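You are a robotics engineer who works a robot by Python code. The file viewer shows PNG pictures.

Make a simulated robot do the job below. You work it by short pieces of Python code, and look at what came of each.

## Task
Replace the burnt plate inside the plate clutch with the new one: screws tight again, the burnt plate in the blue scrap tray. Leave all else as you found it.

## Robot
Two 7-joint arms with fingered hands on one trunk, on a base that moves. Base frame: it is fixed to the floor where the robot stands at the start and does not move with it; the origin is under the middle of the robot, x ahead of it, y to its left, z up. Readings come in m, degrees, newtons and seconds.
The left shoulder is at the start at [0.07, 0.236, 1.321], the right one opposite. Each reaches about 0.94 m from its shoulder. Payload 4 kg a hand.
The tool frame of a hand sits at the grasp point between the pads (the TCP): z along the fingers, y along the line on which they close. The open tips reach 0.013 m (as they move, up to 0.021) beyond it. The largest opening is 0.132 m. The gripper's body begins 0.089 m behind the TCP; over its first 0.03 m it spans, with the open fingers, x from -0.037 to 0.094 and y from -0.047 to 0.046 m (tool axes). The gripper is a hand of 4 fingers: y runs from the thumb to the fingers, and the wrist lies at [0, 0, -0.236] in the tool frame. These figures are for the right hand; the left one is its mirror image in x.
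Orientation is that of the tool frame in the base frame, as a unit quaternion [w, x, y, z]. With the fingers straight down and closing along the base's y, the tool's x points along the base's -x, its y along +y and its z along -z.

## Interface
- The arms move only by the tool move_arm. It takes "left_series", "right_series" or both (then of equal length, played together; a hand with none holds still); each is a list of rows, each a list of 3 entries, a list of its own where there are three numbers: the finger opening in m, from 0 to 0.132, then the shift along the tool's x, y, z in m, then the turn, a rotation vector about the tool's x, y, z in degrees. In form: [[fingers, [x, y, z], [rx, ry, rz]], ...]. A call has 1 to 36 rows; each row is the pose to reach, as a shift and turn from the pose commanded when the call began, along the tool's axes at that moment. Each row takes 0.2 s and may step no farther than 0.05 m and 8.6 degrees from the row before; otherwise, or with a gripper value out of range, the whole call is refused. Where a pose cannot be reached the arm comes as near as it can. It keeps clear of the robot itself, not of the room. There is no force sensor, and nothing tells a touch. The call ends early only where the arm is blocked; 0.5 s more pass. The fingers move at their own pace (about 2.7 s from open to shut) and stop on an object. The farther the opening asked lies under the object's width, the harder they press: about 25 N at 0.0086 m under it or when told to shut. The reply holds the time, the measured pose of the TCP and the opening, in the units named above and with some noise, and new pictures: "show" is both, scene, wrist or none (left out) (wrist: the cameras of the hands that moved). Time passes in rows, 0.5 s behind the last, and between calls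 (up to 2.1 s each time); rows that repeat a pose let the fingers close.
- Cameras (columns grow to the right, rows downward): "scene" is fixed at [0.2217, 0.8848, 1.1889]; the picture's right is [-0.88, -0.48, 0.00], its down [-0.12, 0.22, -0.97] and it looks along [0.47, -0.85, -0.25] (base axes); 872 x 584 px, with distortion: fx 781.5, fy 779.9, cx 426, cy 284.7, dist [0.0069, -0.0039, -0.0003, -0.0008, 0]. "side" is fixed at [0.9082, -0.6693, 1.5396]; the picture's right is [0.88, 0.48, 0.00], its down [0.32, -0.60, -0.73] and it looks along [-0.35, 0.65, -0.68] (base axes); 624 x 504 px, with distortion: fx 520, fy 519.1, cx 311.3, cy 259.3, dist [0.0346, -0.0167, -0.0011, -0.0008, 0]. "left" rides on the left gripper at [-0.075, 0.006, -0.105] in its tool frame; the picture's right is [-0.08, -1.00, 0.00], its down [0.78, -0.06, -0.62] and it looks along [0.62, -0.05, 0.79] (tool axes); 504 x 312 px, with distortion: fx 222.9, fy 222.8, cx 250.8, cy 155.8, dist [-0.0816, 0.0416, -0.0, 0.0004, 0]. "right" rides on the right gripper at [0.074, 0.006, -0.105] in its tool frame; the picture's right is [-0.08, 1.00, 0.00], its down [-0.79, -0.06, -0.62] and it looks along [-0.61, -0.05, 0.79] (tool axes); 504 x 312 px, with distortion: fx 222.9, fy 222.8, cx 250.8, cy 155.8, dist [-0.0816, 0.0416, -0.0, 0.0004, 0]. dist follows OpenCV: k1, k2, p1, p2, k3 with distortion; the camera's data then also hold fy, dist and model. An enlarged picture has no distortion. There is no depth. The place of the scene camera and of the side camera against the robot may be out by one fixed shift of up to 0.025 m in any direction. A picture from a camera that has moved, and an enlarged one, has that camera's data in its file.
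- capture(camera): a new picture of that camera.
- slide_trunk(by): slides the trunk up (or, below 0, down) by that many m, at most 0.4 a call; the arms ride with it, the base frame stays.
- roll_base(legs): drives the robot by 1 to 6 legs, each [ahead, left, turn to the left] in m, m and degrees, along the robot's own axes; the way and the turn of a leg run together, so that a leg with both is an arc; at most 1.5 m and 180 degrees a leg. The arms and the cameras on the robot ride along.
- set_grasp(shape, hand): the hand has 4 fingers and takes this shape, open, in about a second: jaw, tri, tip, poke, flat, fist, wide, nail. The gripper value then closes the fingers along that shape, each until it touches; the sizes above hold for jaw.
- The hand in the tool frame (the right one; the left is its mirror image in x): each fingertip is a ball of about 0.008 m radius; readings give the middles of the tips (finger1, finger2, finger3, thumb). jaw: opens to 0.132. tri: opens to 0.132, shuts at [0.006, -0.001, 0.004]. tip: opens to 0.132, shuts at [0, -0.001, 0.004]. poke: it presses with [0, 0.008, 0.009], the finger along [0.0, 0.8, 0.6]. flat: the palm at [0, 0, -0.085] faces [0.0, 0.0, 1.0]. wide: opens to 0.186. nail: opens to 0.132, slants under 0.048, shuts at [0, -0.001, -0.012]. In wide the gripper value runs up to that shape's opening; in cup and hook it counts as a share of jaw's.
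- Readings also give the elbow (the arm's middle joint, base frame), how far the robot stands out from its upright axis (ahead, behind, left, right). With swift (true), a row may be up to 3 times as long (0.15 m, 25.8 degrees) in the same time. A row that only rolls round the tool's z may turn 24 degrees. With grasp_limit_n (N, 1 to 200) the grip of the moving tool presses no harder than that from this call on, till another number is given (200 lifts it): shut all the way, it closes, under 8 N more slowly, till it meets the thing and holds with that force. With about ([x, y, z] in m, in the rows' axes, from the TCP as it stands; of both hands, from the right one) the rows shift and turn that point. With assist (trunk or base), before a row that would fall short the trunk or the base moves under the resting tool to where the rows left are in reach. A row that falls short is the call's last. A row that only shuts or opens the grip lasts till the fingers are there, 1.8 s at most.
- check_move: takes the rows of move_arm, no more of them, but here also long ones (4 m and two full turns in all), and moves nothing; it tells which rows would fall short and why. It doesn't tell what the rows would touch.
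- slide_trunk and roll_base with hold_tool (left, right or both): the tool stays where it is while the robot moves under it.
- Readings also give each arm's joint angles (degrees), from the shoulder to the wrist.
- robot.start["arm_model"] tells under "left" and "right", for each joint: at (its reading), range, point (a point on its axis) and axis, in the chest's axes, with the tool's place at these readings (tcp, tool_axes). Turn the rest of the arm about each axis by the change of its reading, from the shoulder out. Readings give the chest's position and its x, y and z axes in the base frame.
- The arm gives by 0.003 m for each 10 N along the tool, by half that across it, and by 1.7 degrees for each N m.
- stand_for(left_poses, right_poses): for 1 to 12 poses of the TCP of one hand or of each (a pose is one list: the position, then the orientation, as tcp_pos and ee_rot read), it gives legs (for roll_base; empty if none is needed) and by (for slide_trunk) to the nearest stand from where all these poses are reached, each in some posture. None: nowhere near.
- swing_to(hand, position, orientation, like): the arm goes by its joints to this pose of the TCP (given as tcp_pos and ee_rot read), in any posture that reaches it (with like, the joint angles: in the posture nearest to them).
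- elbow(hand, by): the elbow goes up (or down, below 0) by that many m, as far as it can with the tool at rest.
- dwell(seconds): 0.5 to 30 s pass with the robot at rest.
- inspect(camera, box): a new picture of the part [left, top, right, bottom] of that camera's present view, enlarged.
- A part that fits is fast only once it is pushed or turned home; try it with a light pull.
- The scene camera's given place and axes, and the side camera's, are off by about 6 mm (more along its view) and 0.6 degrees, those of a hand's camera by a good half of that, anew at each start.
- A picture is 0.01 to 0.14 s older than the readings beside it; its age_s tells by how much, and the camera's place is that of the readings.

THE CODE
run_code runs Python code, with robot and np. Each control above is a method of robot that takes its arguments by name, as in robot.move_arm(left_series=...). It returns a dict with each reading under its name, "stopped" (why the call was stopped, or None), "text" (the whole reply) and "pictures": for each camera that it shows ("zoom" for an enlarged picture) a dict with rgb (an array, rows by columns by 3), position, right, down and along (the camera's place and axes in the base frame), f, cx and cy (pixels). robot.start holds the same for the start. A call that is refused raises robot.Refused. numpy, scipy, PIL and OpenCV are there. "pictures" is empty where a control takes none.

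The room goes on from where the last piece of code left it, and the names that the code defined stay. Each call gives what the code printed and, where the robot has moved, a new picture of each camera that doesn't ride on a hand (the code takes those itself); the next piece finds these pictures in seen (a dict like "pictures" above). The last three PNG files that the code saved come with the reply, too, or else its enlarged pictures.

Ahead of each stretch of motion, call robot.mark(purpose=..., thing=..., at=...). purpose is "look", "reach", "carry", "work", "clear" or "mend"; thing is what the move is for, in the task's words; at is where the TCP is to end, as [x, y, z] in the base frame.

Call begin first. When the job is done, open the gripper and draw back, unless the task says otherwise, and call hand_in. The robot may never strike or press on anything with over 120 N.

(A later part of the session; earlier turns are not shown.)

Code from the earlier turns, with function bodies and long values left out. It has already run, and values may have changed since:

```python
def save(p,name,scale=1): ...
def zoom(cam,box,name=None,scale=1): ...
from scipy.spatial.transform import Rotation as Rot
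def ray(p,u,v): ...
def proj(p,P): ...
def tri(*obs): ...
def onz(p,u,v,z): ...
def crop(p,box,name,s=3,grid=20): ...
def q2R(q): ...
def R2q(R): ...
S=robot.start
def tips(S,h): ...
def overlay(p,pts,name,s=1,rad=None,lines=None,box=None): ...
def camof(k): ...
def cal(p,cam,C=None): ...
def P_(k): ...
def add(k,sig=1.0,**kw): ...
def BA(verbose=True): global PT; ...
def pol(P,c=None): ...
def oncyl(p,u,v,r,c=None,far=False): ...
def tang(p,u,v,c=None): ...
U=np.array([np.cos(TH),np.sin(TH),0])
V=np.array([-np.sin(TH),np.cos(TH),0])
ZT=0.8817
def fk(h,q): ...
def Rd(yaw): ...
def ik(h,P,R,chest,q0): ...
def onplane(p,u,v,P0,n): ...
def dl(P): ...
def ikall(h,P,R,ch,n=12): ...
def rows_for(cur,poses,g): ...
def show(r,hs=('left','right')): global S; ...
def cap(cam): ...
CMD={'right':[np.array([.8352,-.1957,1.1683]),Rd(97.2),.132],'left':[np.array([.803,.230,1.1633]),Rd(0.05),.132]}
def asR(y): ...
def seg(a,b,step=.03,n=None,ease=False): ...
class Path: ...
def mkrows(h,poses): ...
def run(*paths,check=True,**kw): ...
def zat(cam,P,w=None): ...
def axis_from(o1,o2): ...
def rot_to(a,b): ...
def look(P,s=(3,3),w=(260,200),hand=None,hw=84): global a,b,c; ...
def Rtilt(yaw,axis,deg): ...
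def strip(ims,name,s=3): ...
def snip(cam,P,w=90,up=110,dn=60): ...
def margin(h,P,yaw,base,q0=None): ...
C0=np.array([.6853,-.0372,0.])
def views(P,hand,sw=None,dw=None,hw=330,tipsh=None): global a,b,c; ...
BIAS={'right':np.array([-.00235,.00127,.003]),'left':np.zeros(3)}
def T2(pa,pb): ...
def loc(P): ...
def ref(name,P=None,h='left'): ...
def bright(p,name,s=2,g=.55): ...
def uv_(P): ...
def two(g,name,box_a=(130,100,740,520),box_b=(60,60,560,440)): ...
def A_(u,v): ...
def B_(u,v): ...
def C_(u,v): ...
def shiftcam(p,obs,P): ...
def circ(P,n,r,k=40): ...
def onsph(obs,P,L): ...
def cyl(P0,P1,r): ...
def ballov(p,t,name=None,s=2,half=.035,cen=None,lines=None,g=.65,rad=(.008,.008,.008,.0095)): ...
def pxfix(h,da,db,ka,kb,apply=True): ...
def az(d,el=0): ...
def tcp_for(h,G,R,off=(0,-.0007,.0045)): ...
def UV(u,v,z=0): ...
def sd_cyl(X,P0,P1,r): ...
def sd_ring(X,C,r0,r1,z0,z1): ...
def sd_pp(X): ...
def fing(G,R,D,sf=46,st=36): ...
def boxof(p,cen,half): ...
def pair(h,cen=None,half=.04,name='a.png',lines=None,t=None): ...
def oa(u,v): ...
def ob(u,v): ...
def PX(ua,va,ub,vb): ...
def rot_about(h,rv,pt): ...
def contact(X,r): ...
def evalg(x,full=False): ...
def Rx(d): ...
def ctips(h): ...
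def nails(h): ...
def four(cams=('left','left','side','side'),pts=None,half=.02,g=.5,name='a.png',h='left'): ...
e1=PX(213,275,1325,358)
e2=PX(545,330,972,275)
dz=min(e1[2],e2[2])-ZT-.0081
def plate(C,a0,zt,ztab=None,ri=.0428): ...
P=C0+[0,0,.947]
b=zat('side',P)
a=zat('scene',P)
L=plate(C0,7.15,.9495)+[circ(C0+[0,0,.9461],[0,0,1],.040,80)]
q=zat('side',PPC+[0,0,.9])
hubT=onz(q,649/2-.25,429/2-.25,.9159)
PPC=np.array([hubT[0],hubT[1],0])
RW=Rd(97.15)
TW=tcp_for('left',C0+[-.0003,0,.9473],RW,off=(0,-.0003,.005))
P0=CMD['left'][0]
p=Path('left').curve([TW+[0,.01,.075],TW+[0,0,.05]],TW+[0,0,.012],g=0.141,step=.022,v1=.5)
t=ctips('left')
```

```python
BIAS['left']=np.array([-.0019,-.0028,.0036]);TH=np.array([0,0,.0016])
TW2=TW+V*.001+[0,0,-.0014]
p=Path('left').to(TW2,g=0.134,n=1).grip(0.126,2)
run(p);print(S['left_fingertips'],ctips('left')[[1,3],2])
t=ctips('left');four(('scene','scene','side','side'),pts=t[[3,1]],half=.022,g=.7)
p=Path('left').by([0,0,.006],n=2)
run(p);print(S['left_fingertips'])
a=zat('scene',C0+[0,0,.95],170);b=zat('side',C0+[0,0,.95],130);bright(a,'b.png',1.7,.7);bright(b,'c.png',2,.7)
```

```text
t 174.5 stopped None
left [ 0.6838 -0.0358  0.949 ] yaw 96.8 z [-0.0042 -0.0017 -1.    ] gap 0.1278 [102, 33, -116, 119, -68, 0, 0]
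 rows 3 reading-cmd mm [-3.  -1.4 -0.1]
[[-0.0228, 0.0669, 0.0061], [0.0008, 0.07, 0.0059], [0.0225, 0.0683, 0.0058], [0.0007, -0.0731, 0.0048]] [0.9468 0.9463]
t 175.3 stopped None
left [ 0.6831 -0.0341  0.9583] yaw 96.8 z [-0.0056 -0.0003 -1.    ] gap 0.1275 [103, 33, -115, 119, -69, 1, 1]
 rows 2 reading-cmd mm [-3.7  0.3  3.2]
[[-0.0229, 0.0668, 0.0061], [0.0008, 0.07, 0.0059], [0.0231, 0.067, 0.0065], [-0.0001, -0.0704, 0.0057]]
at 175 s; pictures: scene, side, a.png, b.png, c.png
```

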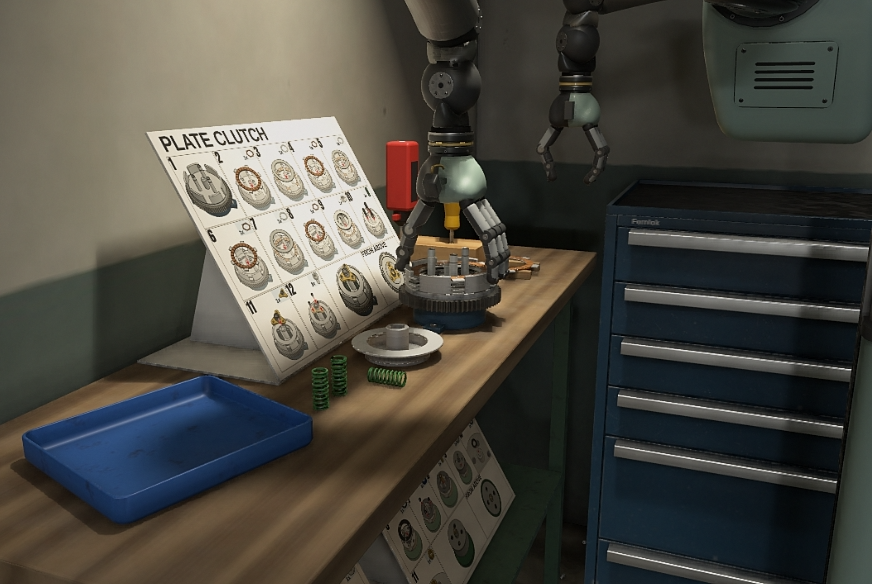

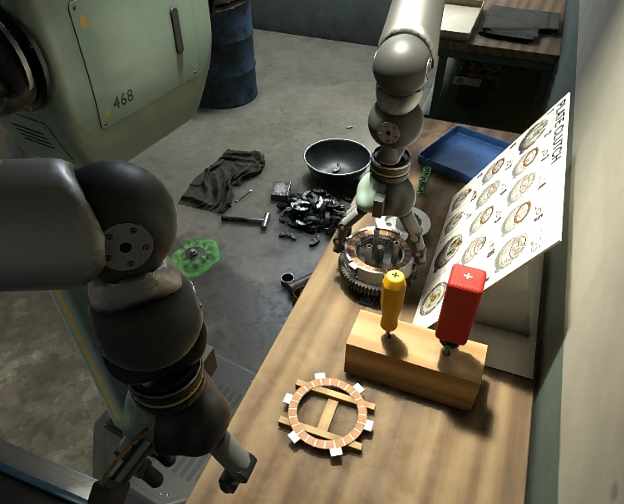

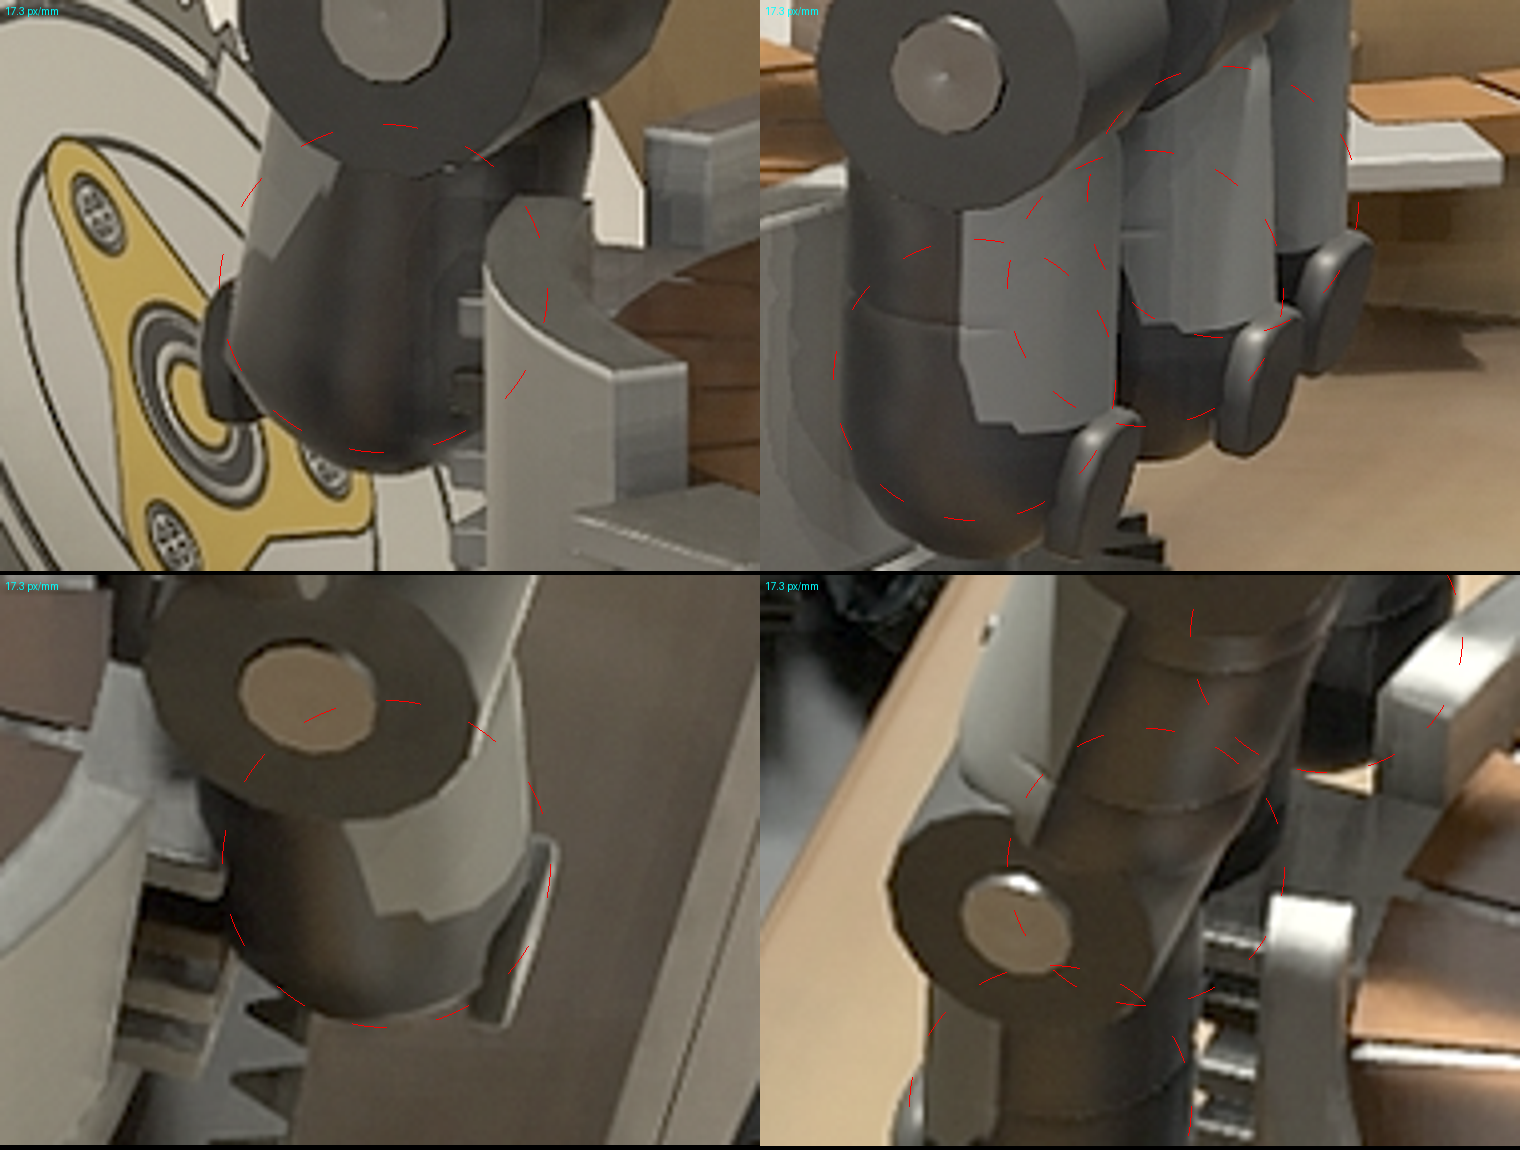

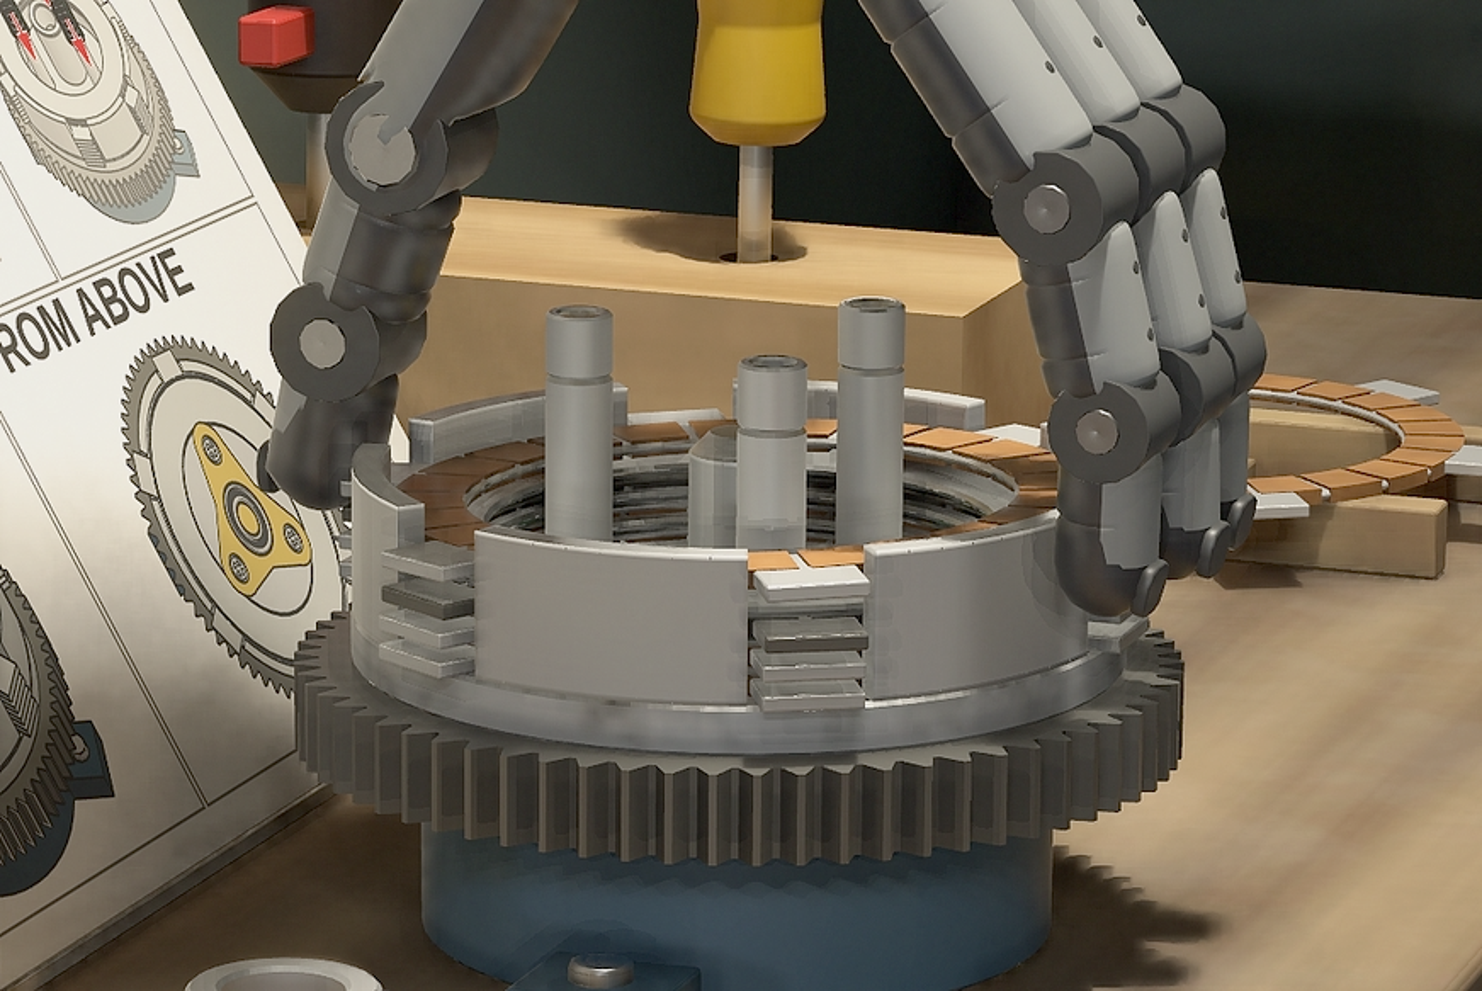

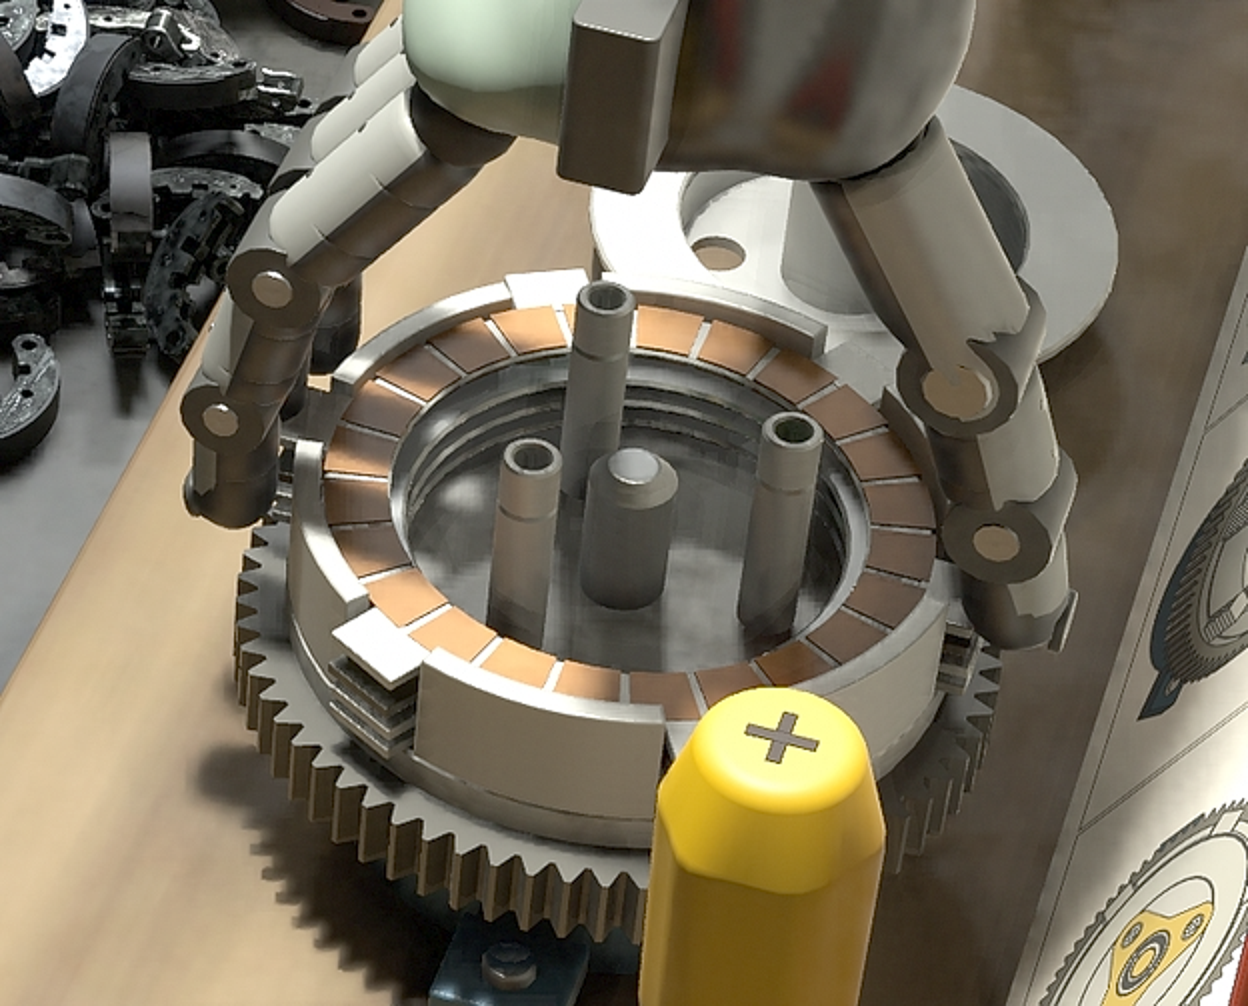

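```python
def plate3(C,R,ri=.0428,a0=0):
    L=plate([0,0],a0,0,ri=ri);return [np.array(C)+l@R.T for l in L]
Rt=Rot.from_rotvec(V*np.radians(2.2)).as_matrix()@Rot.from_euler('z',7.15,degrees=True).as_matrix()
L=plate3(C0+[0,0,.9495+.0021],Rt)
b=zat('side',C0+[0,0,.95]);overlay(b,ctips('left'),'b.png',2.4,lines=L,rad=.008)
t=ctips('left');print(t[:,2]);four(('scene','scene','side','side'),pts=t[[3,1]],half=.022,g=.7)
c=zat('left',C0+[0,0,.95],330);bright(c,'c.png',3,.7)
```

```text
[0.9526 0.9528 0.9522 0.9514]
at 175 s; pictures: b.png, a.png, c.png
```

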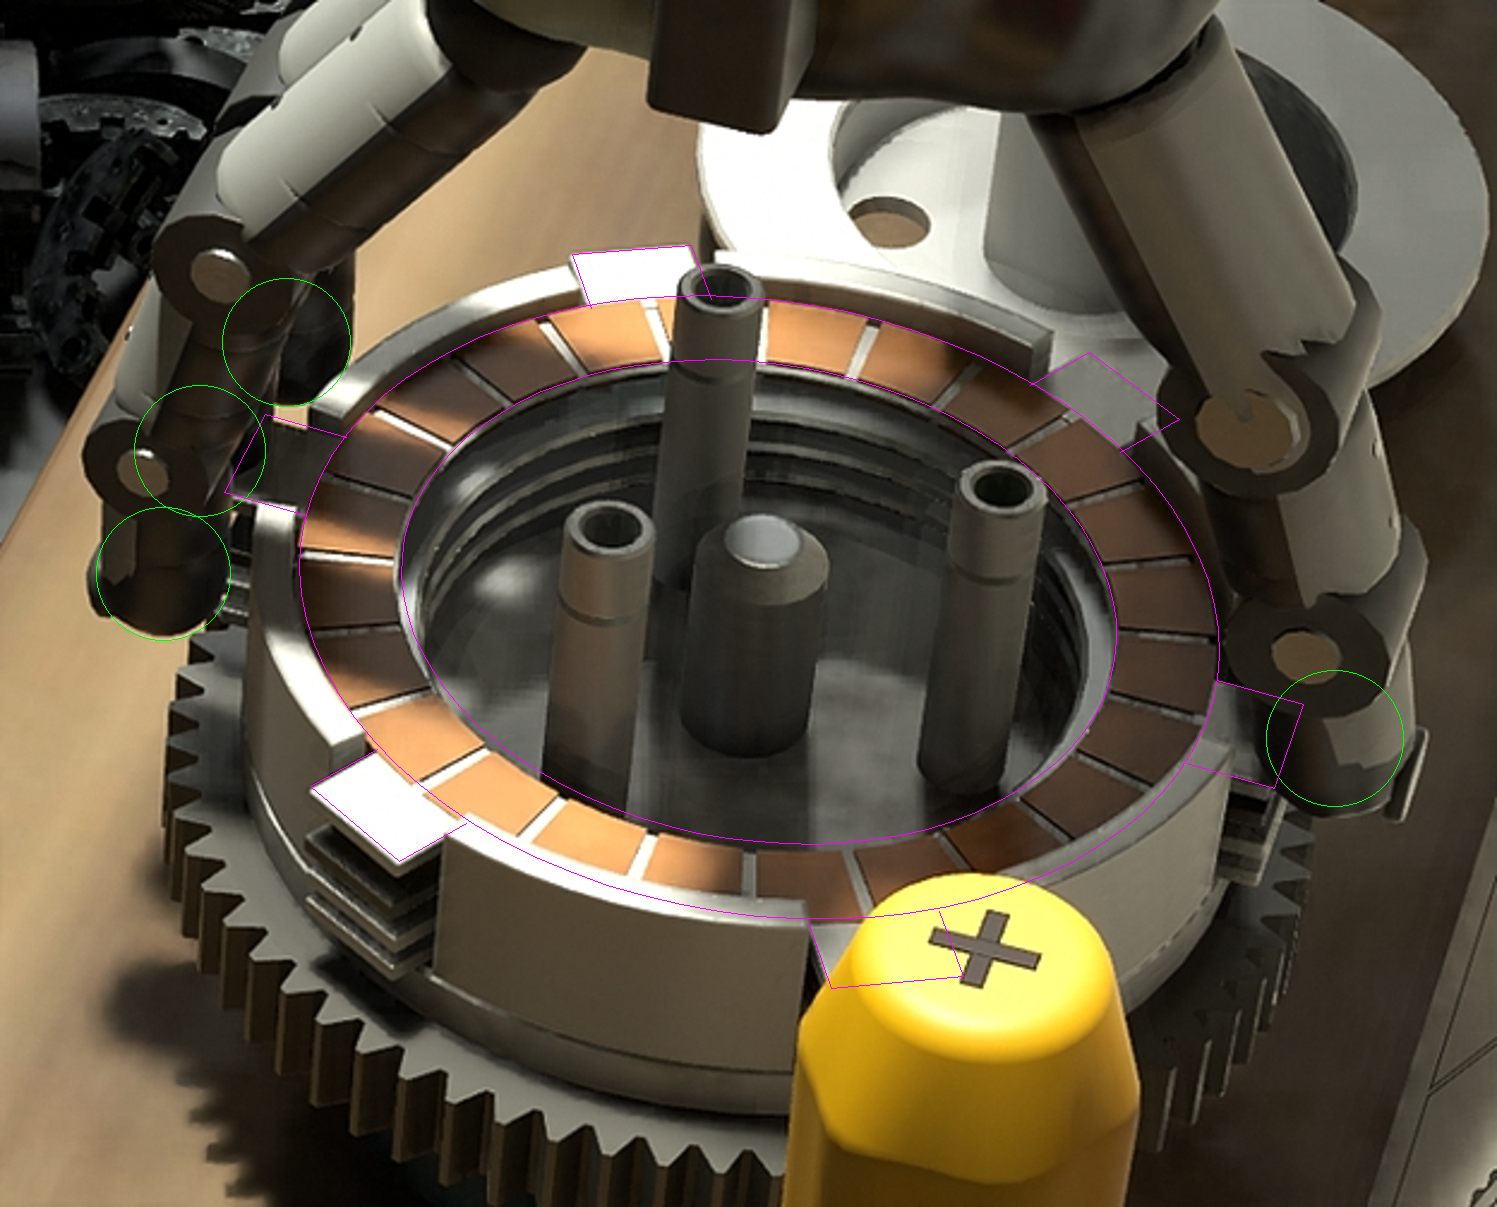

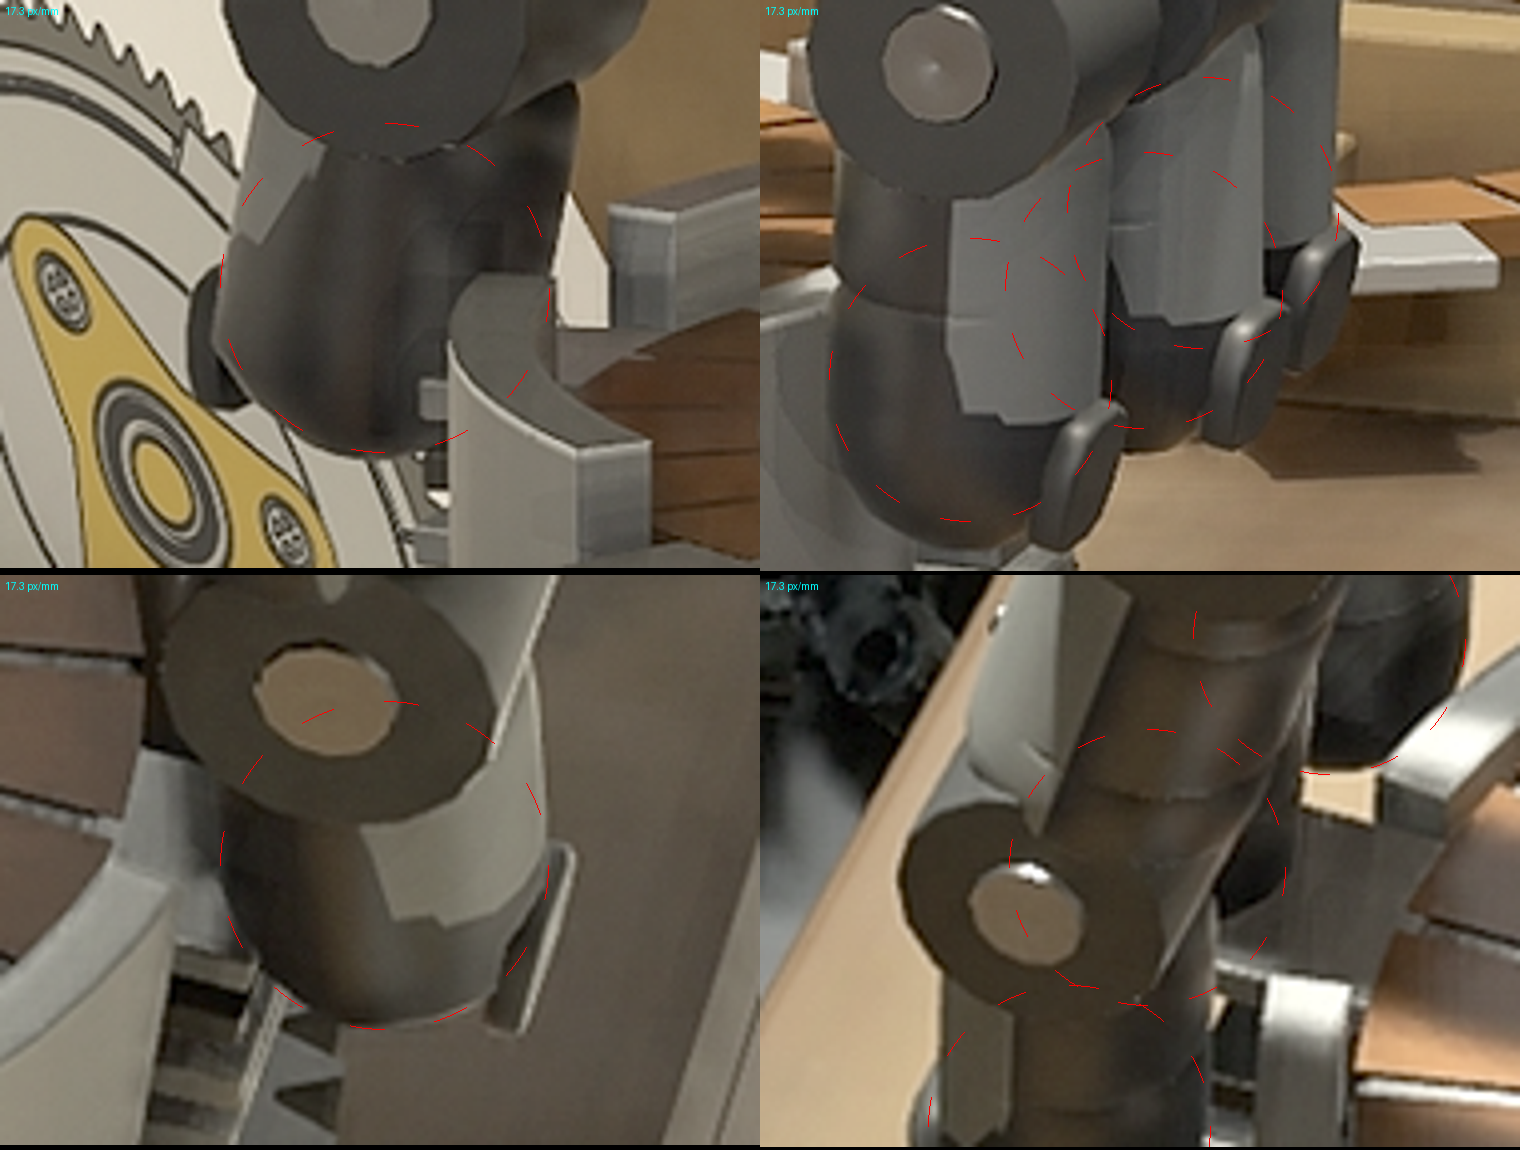

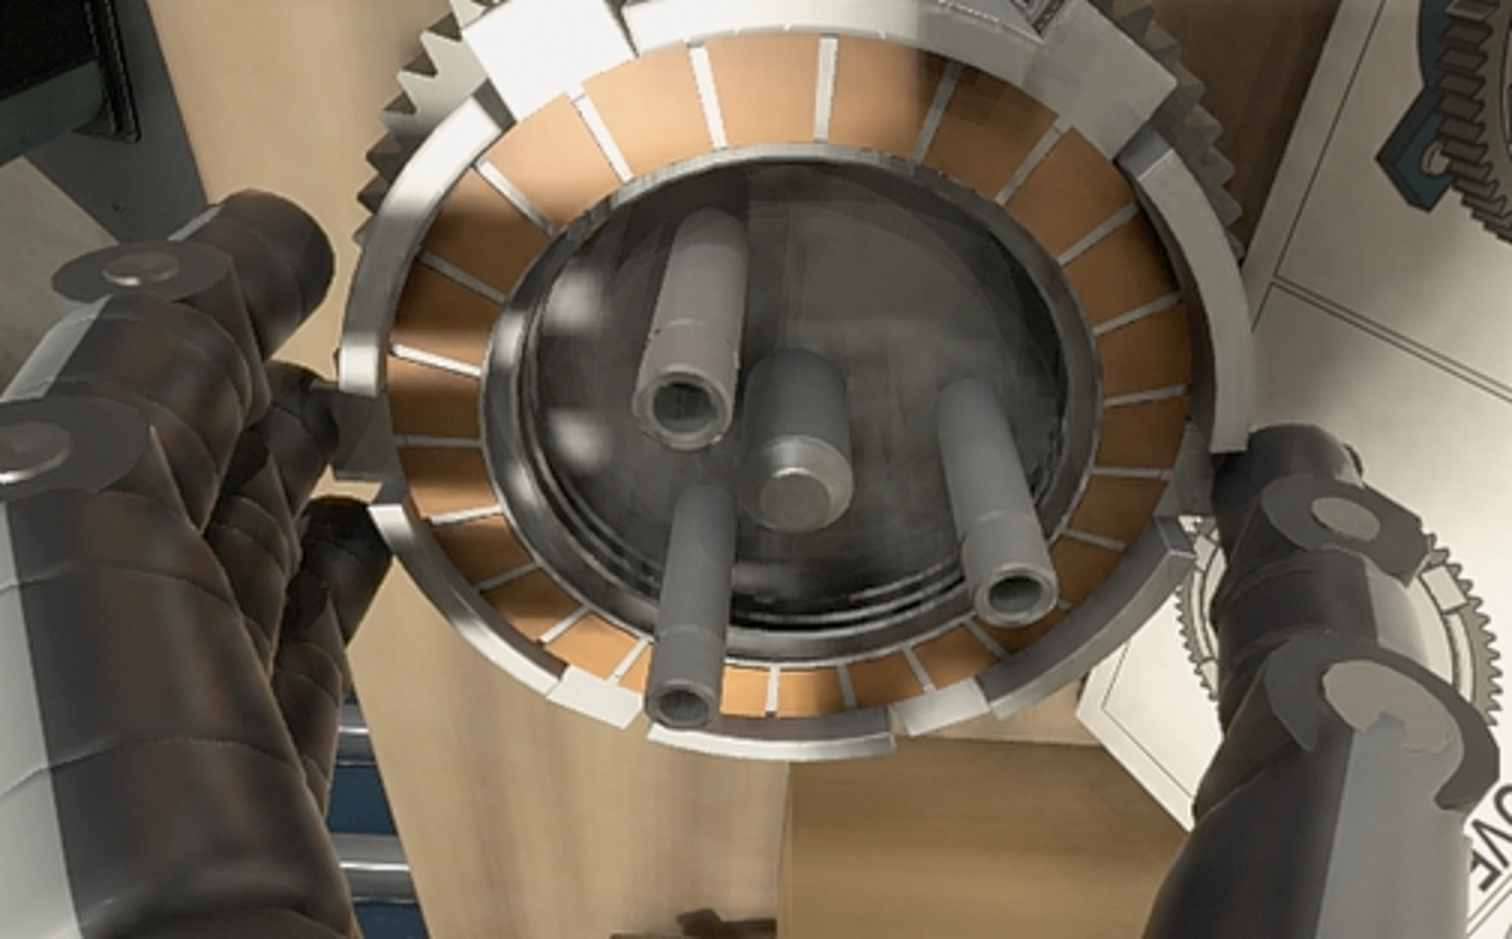

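```python
TW3=TW2.copy();TW3[2]=.9512
p=Path('left').grip(0.134,1).to(TW3,n=1).grip(0.1275,2)
run(p,grasp_limit_n=1.5);print(S['left_fingertips'])
t=ctips('left');four(('scene','scene','side','side'),pts=t[[3,1]],half=.022,g=.7)
p=Path('left').by([0,0,.006],n=2)
run(p);print(S['left_fingertips'])
a=zat('scene',C0+[0,0,.95],170);b=zat('side',C0+[0,0,.95],130);bright(a,'b.png',1.7,.7);bright(b,'c.png',2,.7)
```

```text
t 177.1 stopped None
left [ 0.684  -0.0338  0.9525] yaw 96.8 z [-0.0042 -0.0017 -1.    ] gap 0.1293 [102, 33, -116, 119, -69, 0, 0]
 rows 4 reading-cmd mm [-2.8  0.6  1.3]
[[-0.0227, 0.0718, 0.0052], [-0.0004, 0.0728, 0.0046], [0.0229, 0.0727, 0.0047], [0.0008, -0.0745, 0.0037]]
t 178.0 stopped None
left [ 0.6833 -0.0347  0.9584] yaw 96.8 z [-0.0042 -0.0017 -1.    ] gap 0.1275 [104, 33, -116, 120, -68, 1, 1]
 rows 2 reading-cmd mm [-3.5 -0.3  1.2]
[[-0.0229, 0.072, 0.0061], [0.0005, 0.071, 0.0062], [0.0231, 0.0707, 0.0056], [0.0003, -0.0733, 0.0042]]
at 178 s; pictures: scene, side, a.png, b.png, c.png
```

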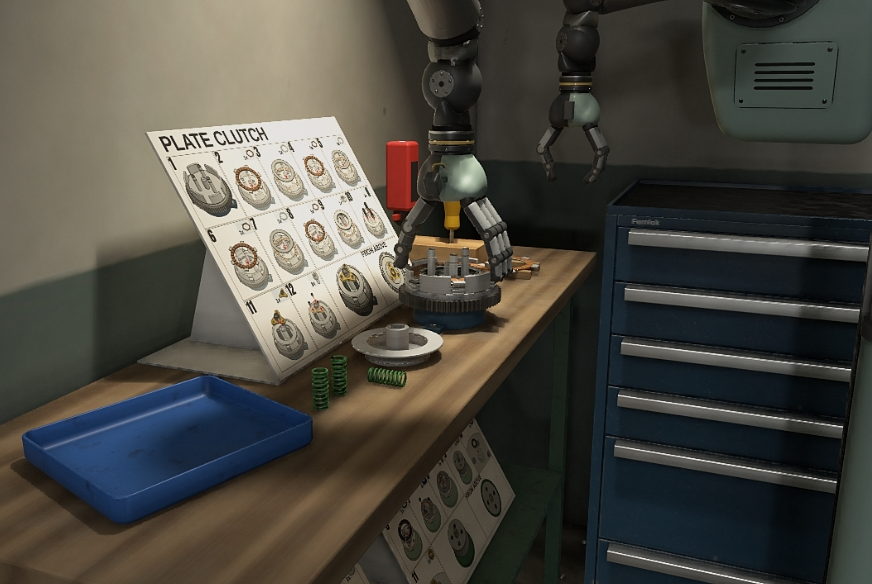

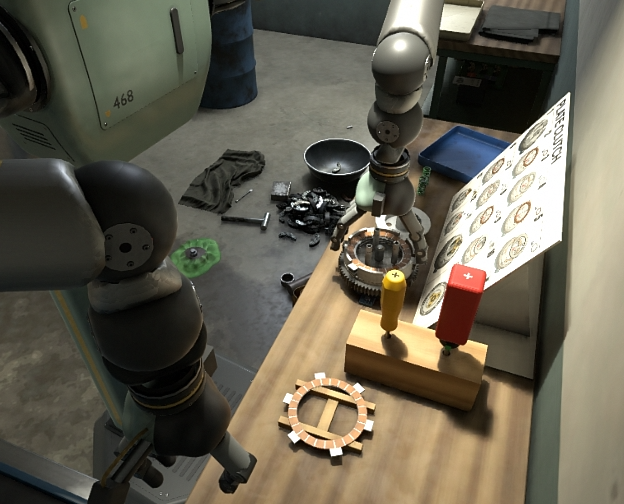

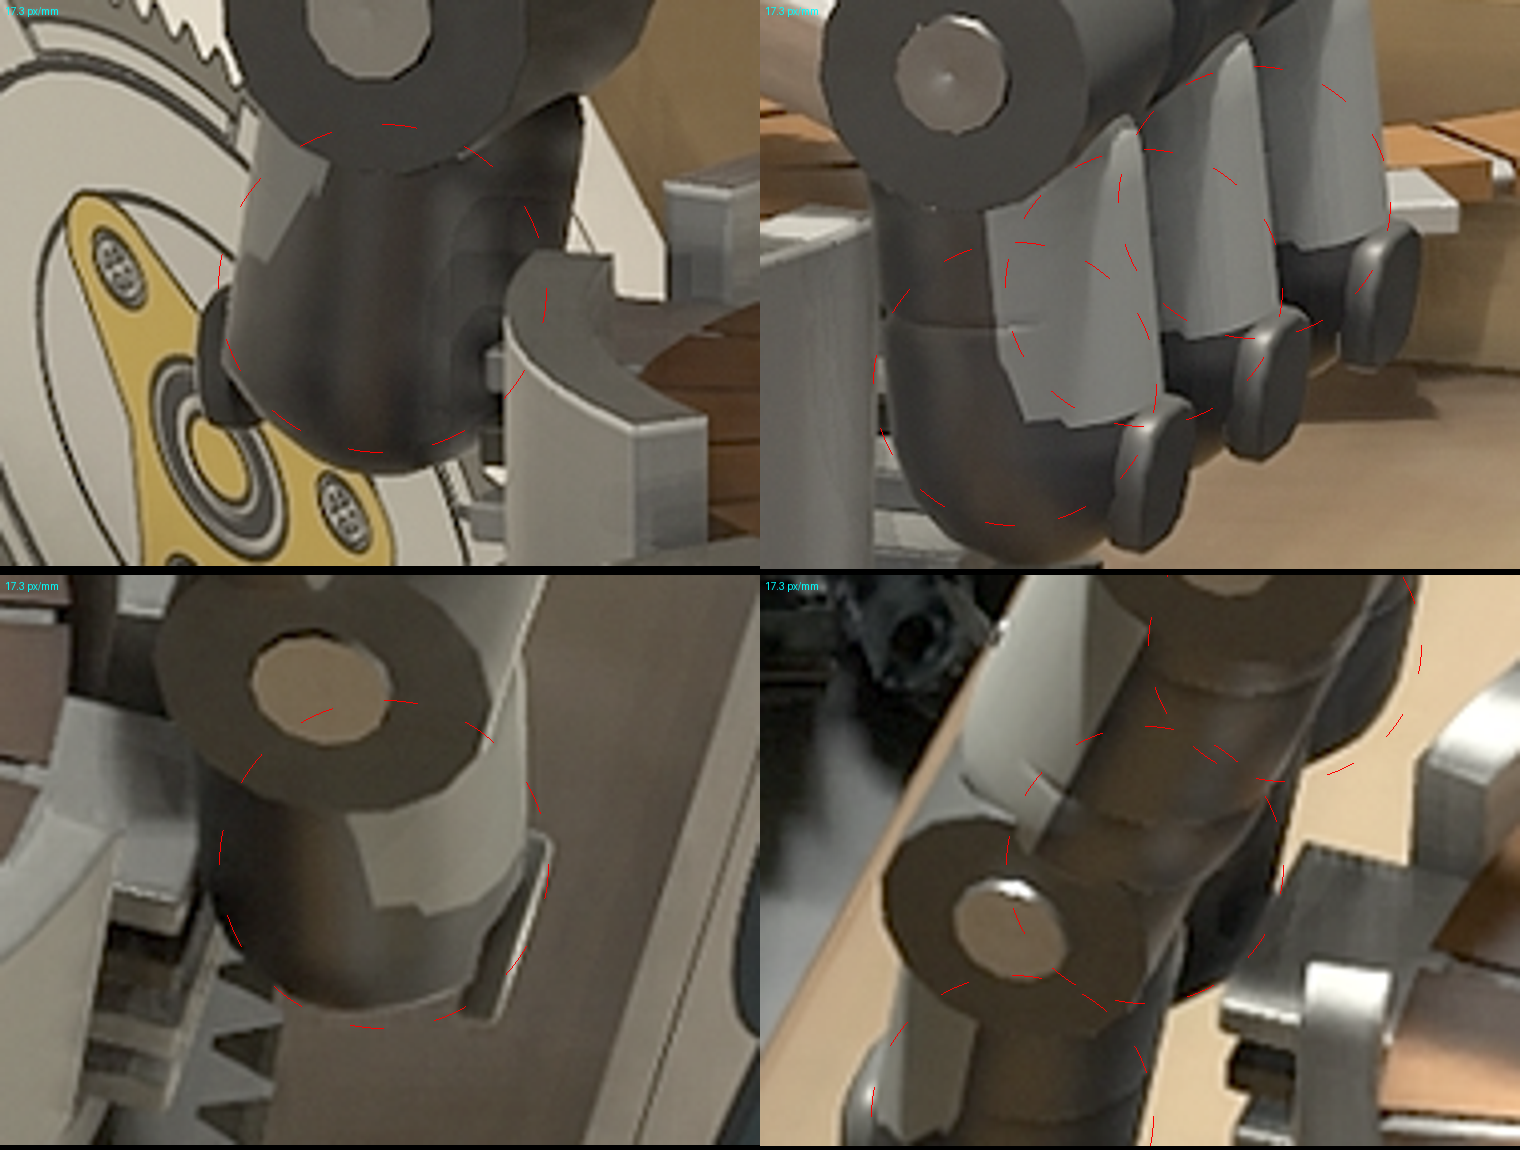

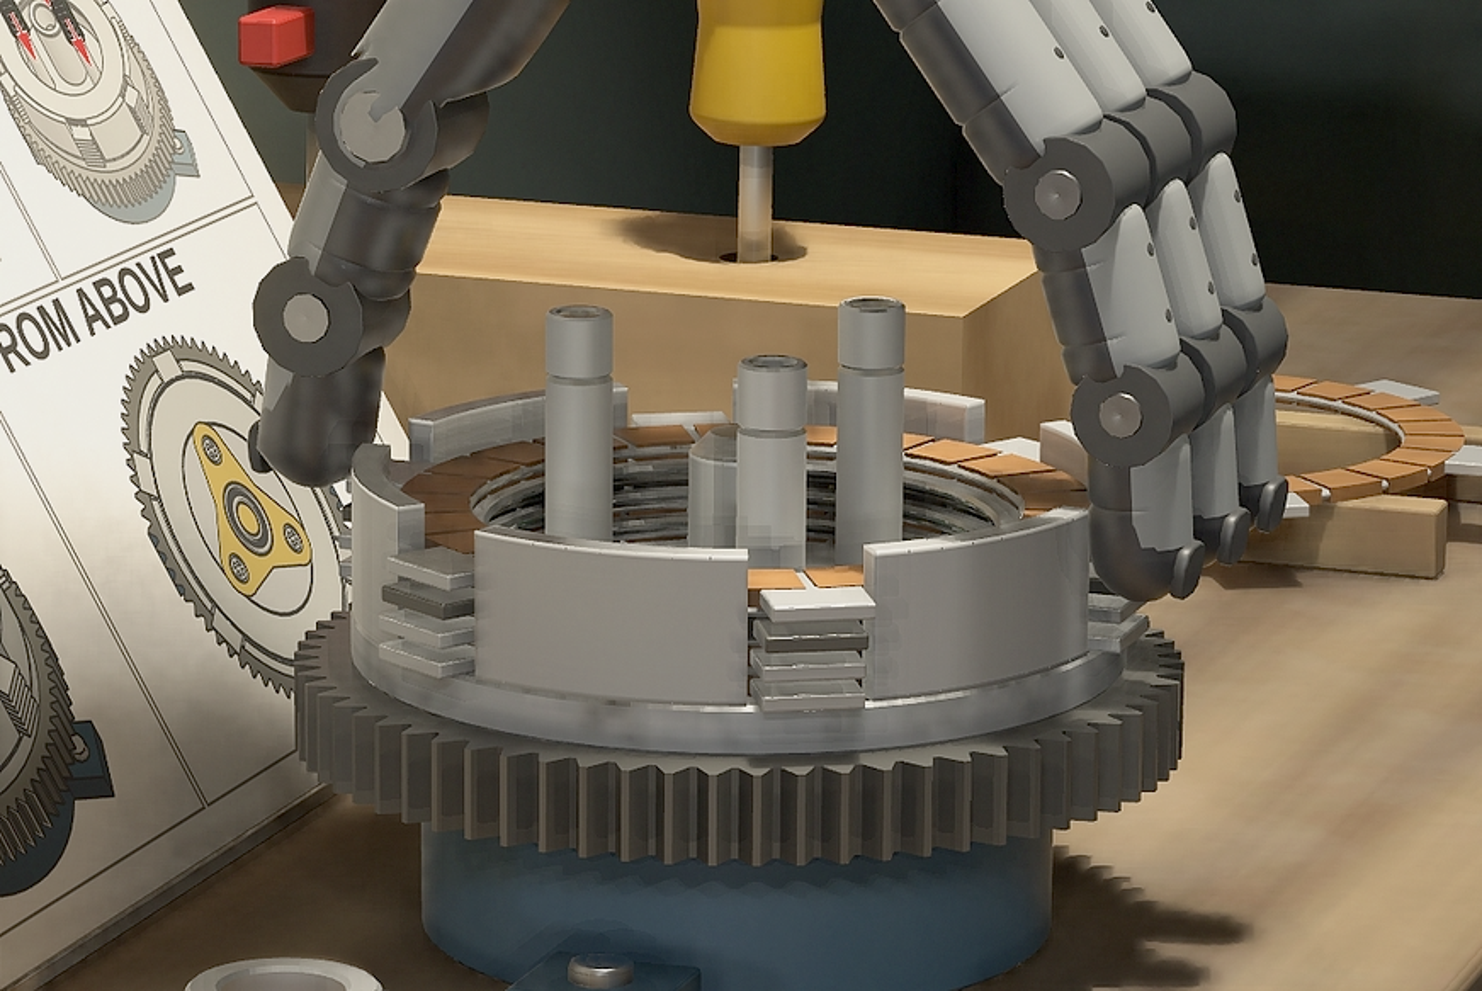

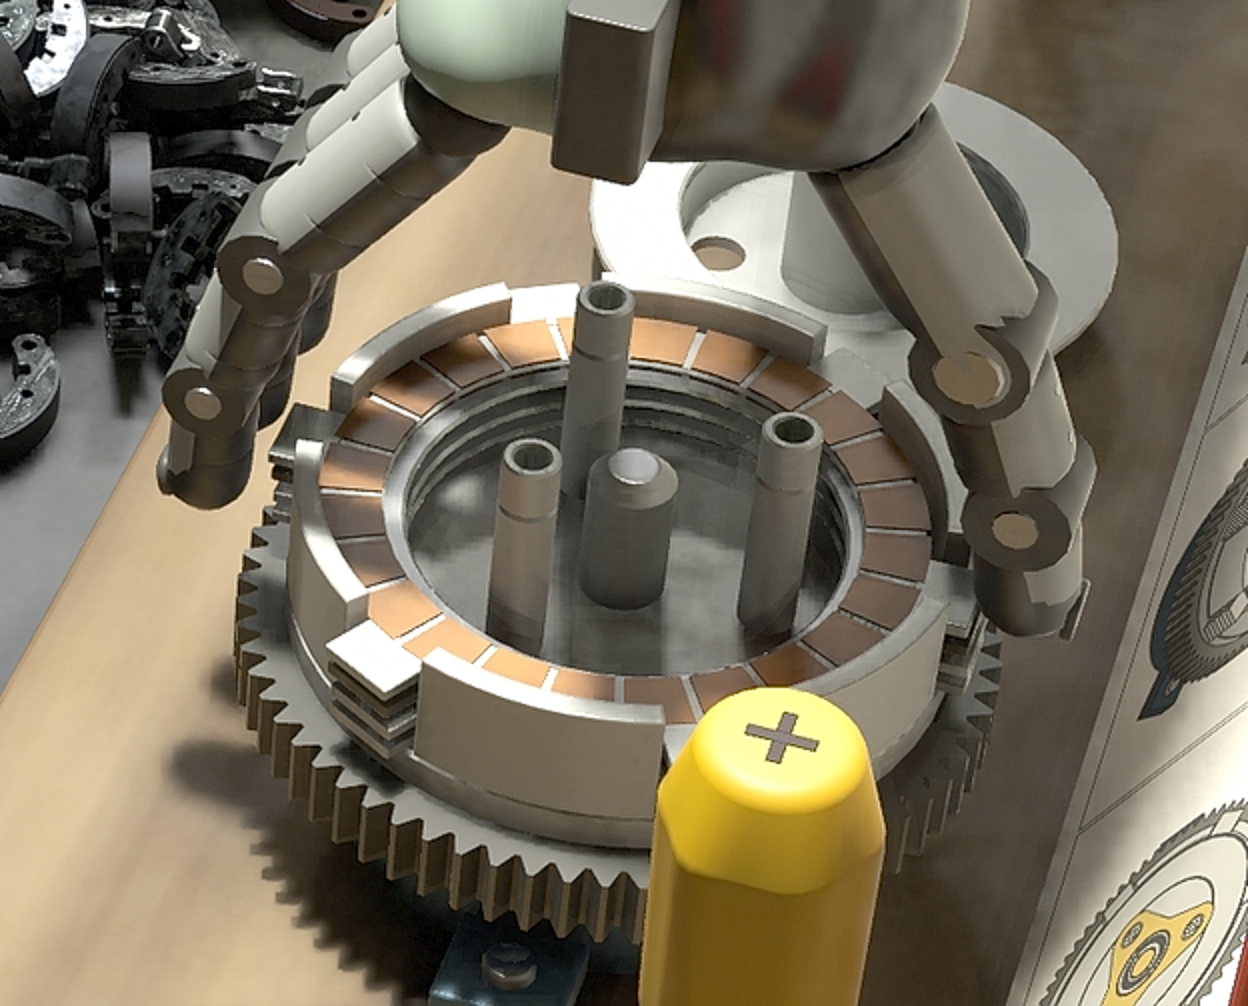

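```python
TW3=TW3+U*.0008;TW3[2]=.9512
p=Path('left').to(CMD['left'][0]+[0,0,-.001],g=0.133,n=1).to(TW3,n=1).grip(0.124,4)
run(p,grasp_limit_n=2.5);print(S['left_fingertips'])
t=ctips('left');four(('scene','scene','side','side'),pts=t[[3,1]],half=.022,g=.7)
```

```text
t 179.8 stopped None
left [ 0.6852 -0.0348  0.9522] yaw 97.0 z [-0.0013 -0.0015 -1.    ] gap 0.1294 [103, 33, -117, 119, -68, 0, 1]
 rows 6 reading-cmd mm [-2.4 -0.5  1. ]
[[-0.0233, 0.071, 0.0064], [0.0001, 0.0727, 0.0045], [0.0231, 0.0707, 0.0056], [0.0001, -0.0732, 0.0038]]
at 180 s; pictures: scene, side, a.png
```

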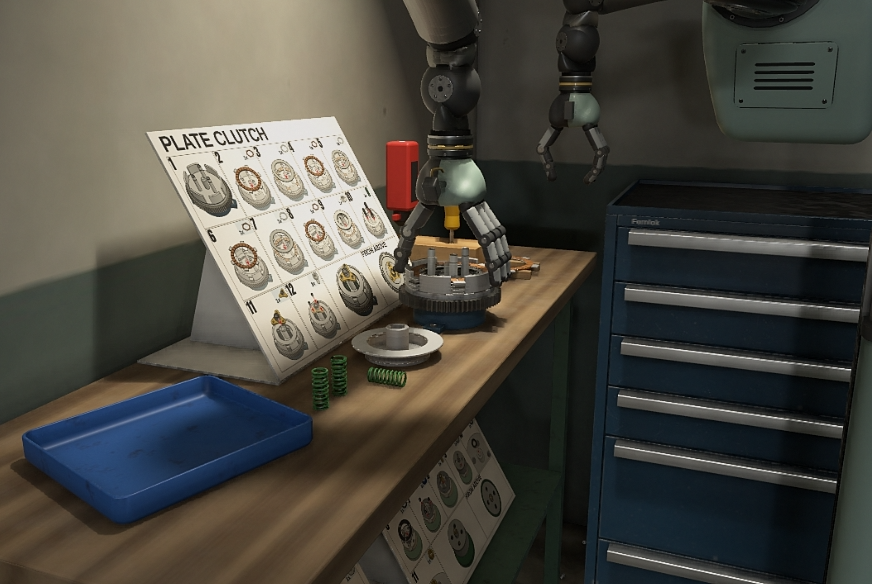

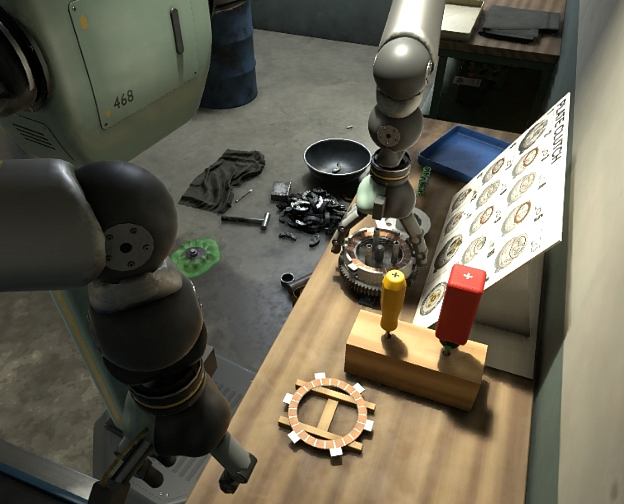

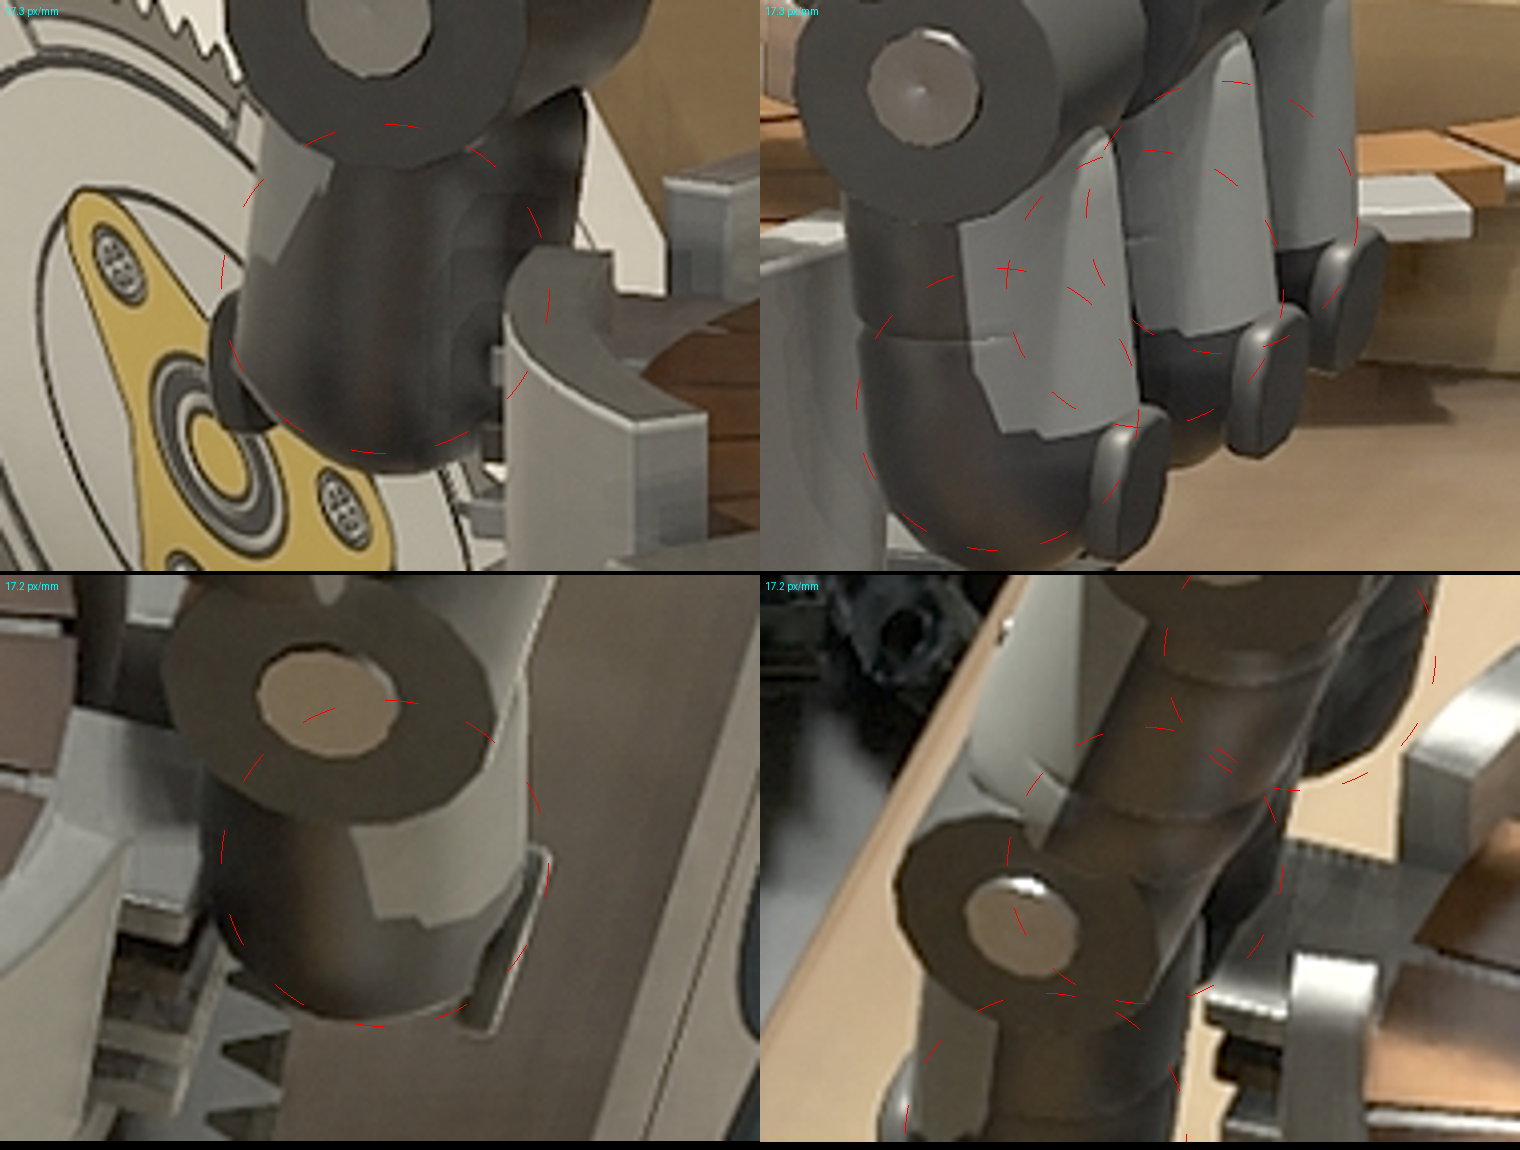

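```python
BIAS['left']=np.array([-.0024,-.0018,.0016]);TH=np.array([0,0,.0008])
p=Path('left').by([0,0,.007],n=2)
run(p);print(S['left_fingertips'])
a=zat('scene',C0+[0,0,.95],170);b=zat('side',C0+[0,0,.95],130);bright(a,'b.png',1.7,.7);bright(b,'c.png',2,.7)
```

```text
t 180.6 stopped None
left [ 0.684  -0.035   0.9594] yaw 97.0 z [-0.0028 -0.0002 -1.    ] gap 0.1295 [104, 33, -116, 120, -68, 1, 1]
 rows 2 reading-cmd mm [-3.6 -0.7  1.2]
[[-0.0233, 0.071, 0.0064], [-0.0009, 0.0706, 0.0067], [0.0231, 0.0707, 0.0056], [0.0001, -0.0732, 0.0038]]
at 181 s; pictures: scene, side, b.png, c.png
```

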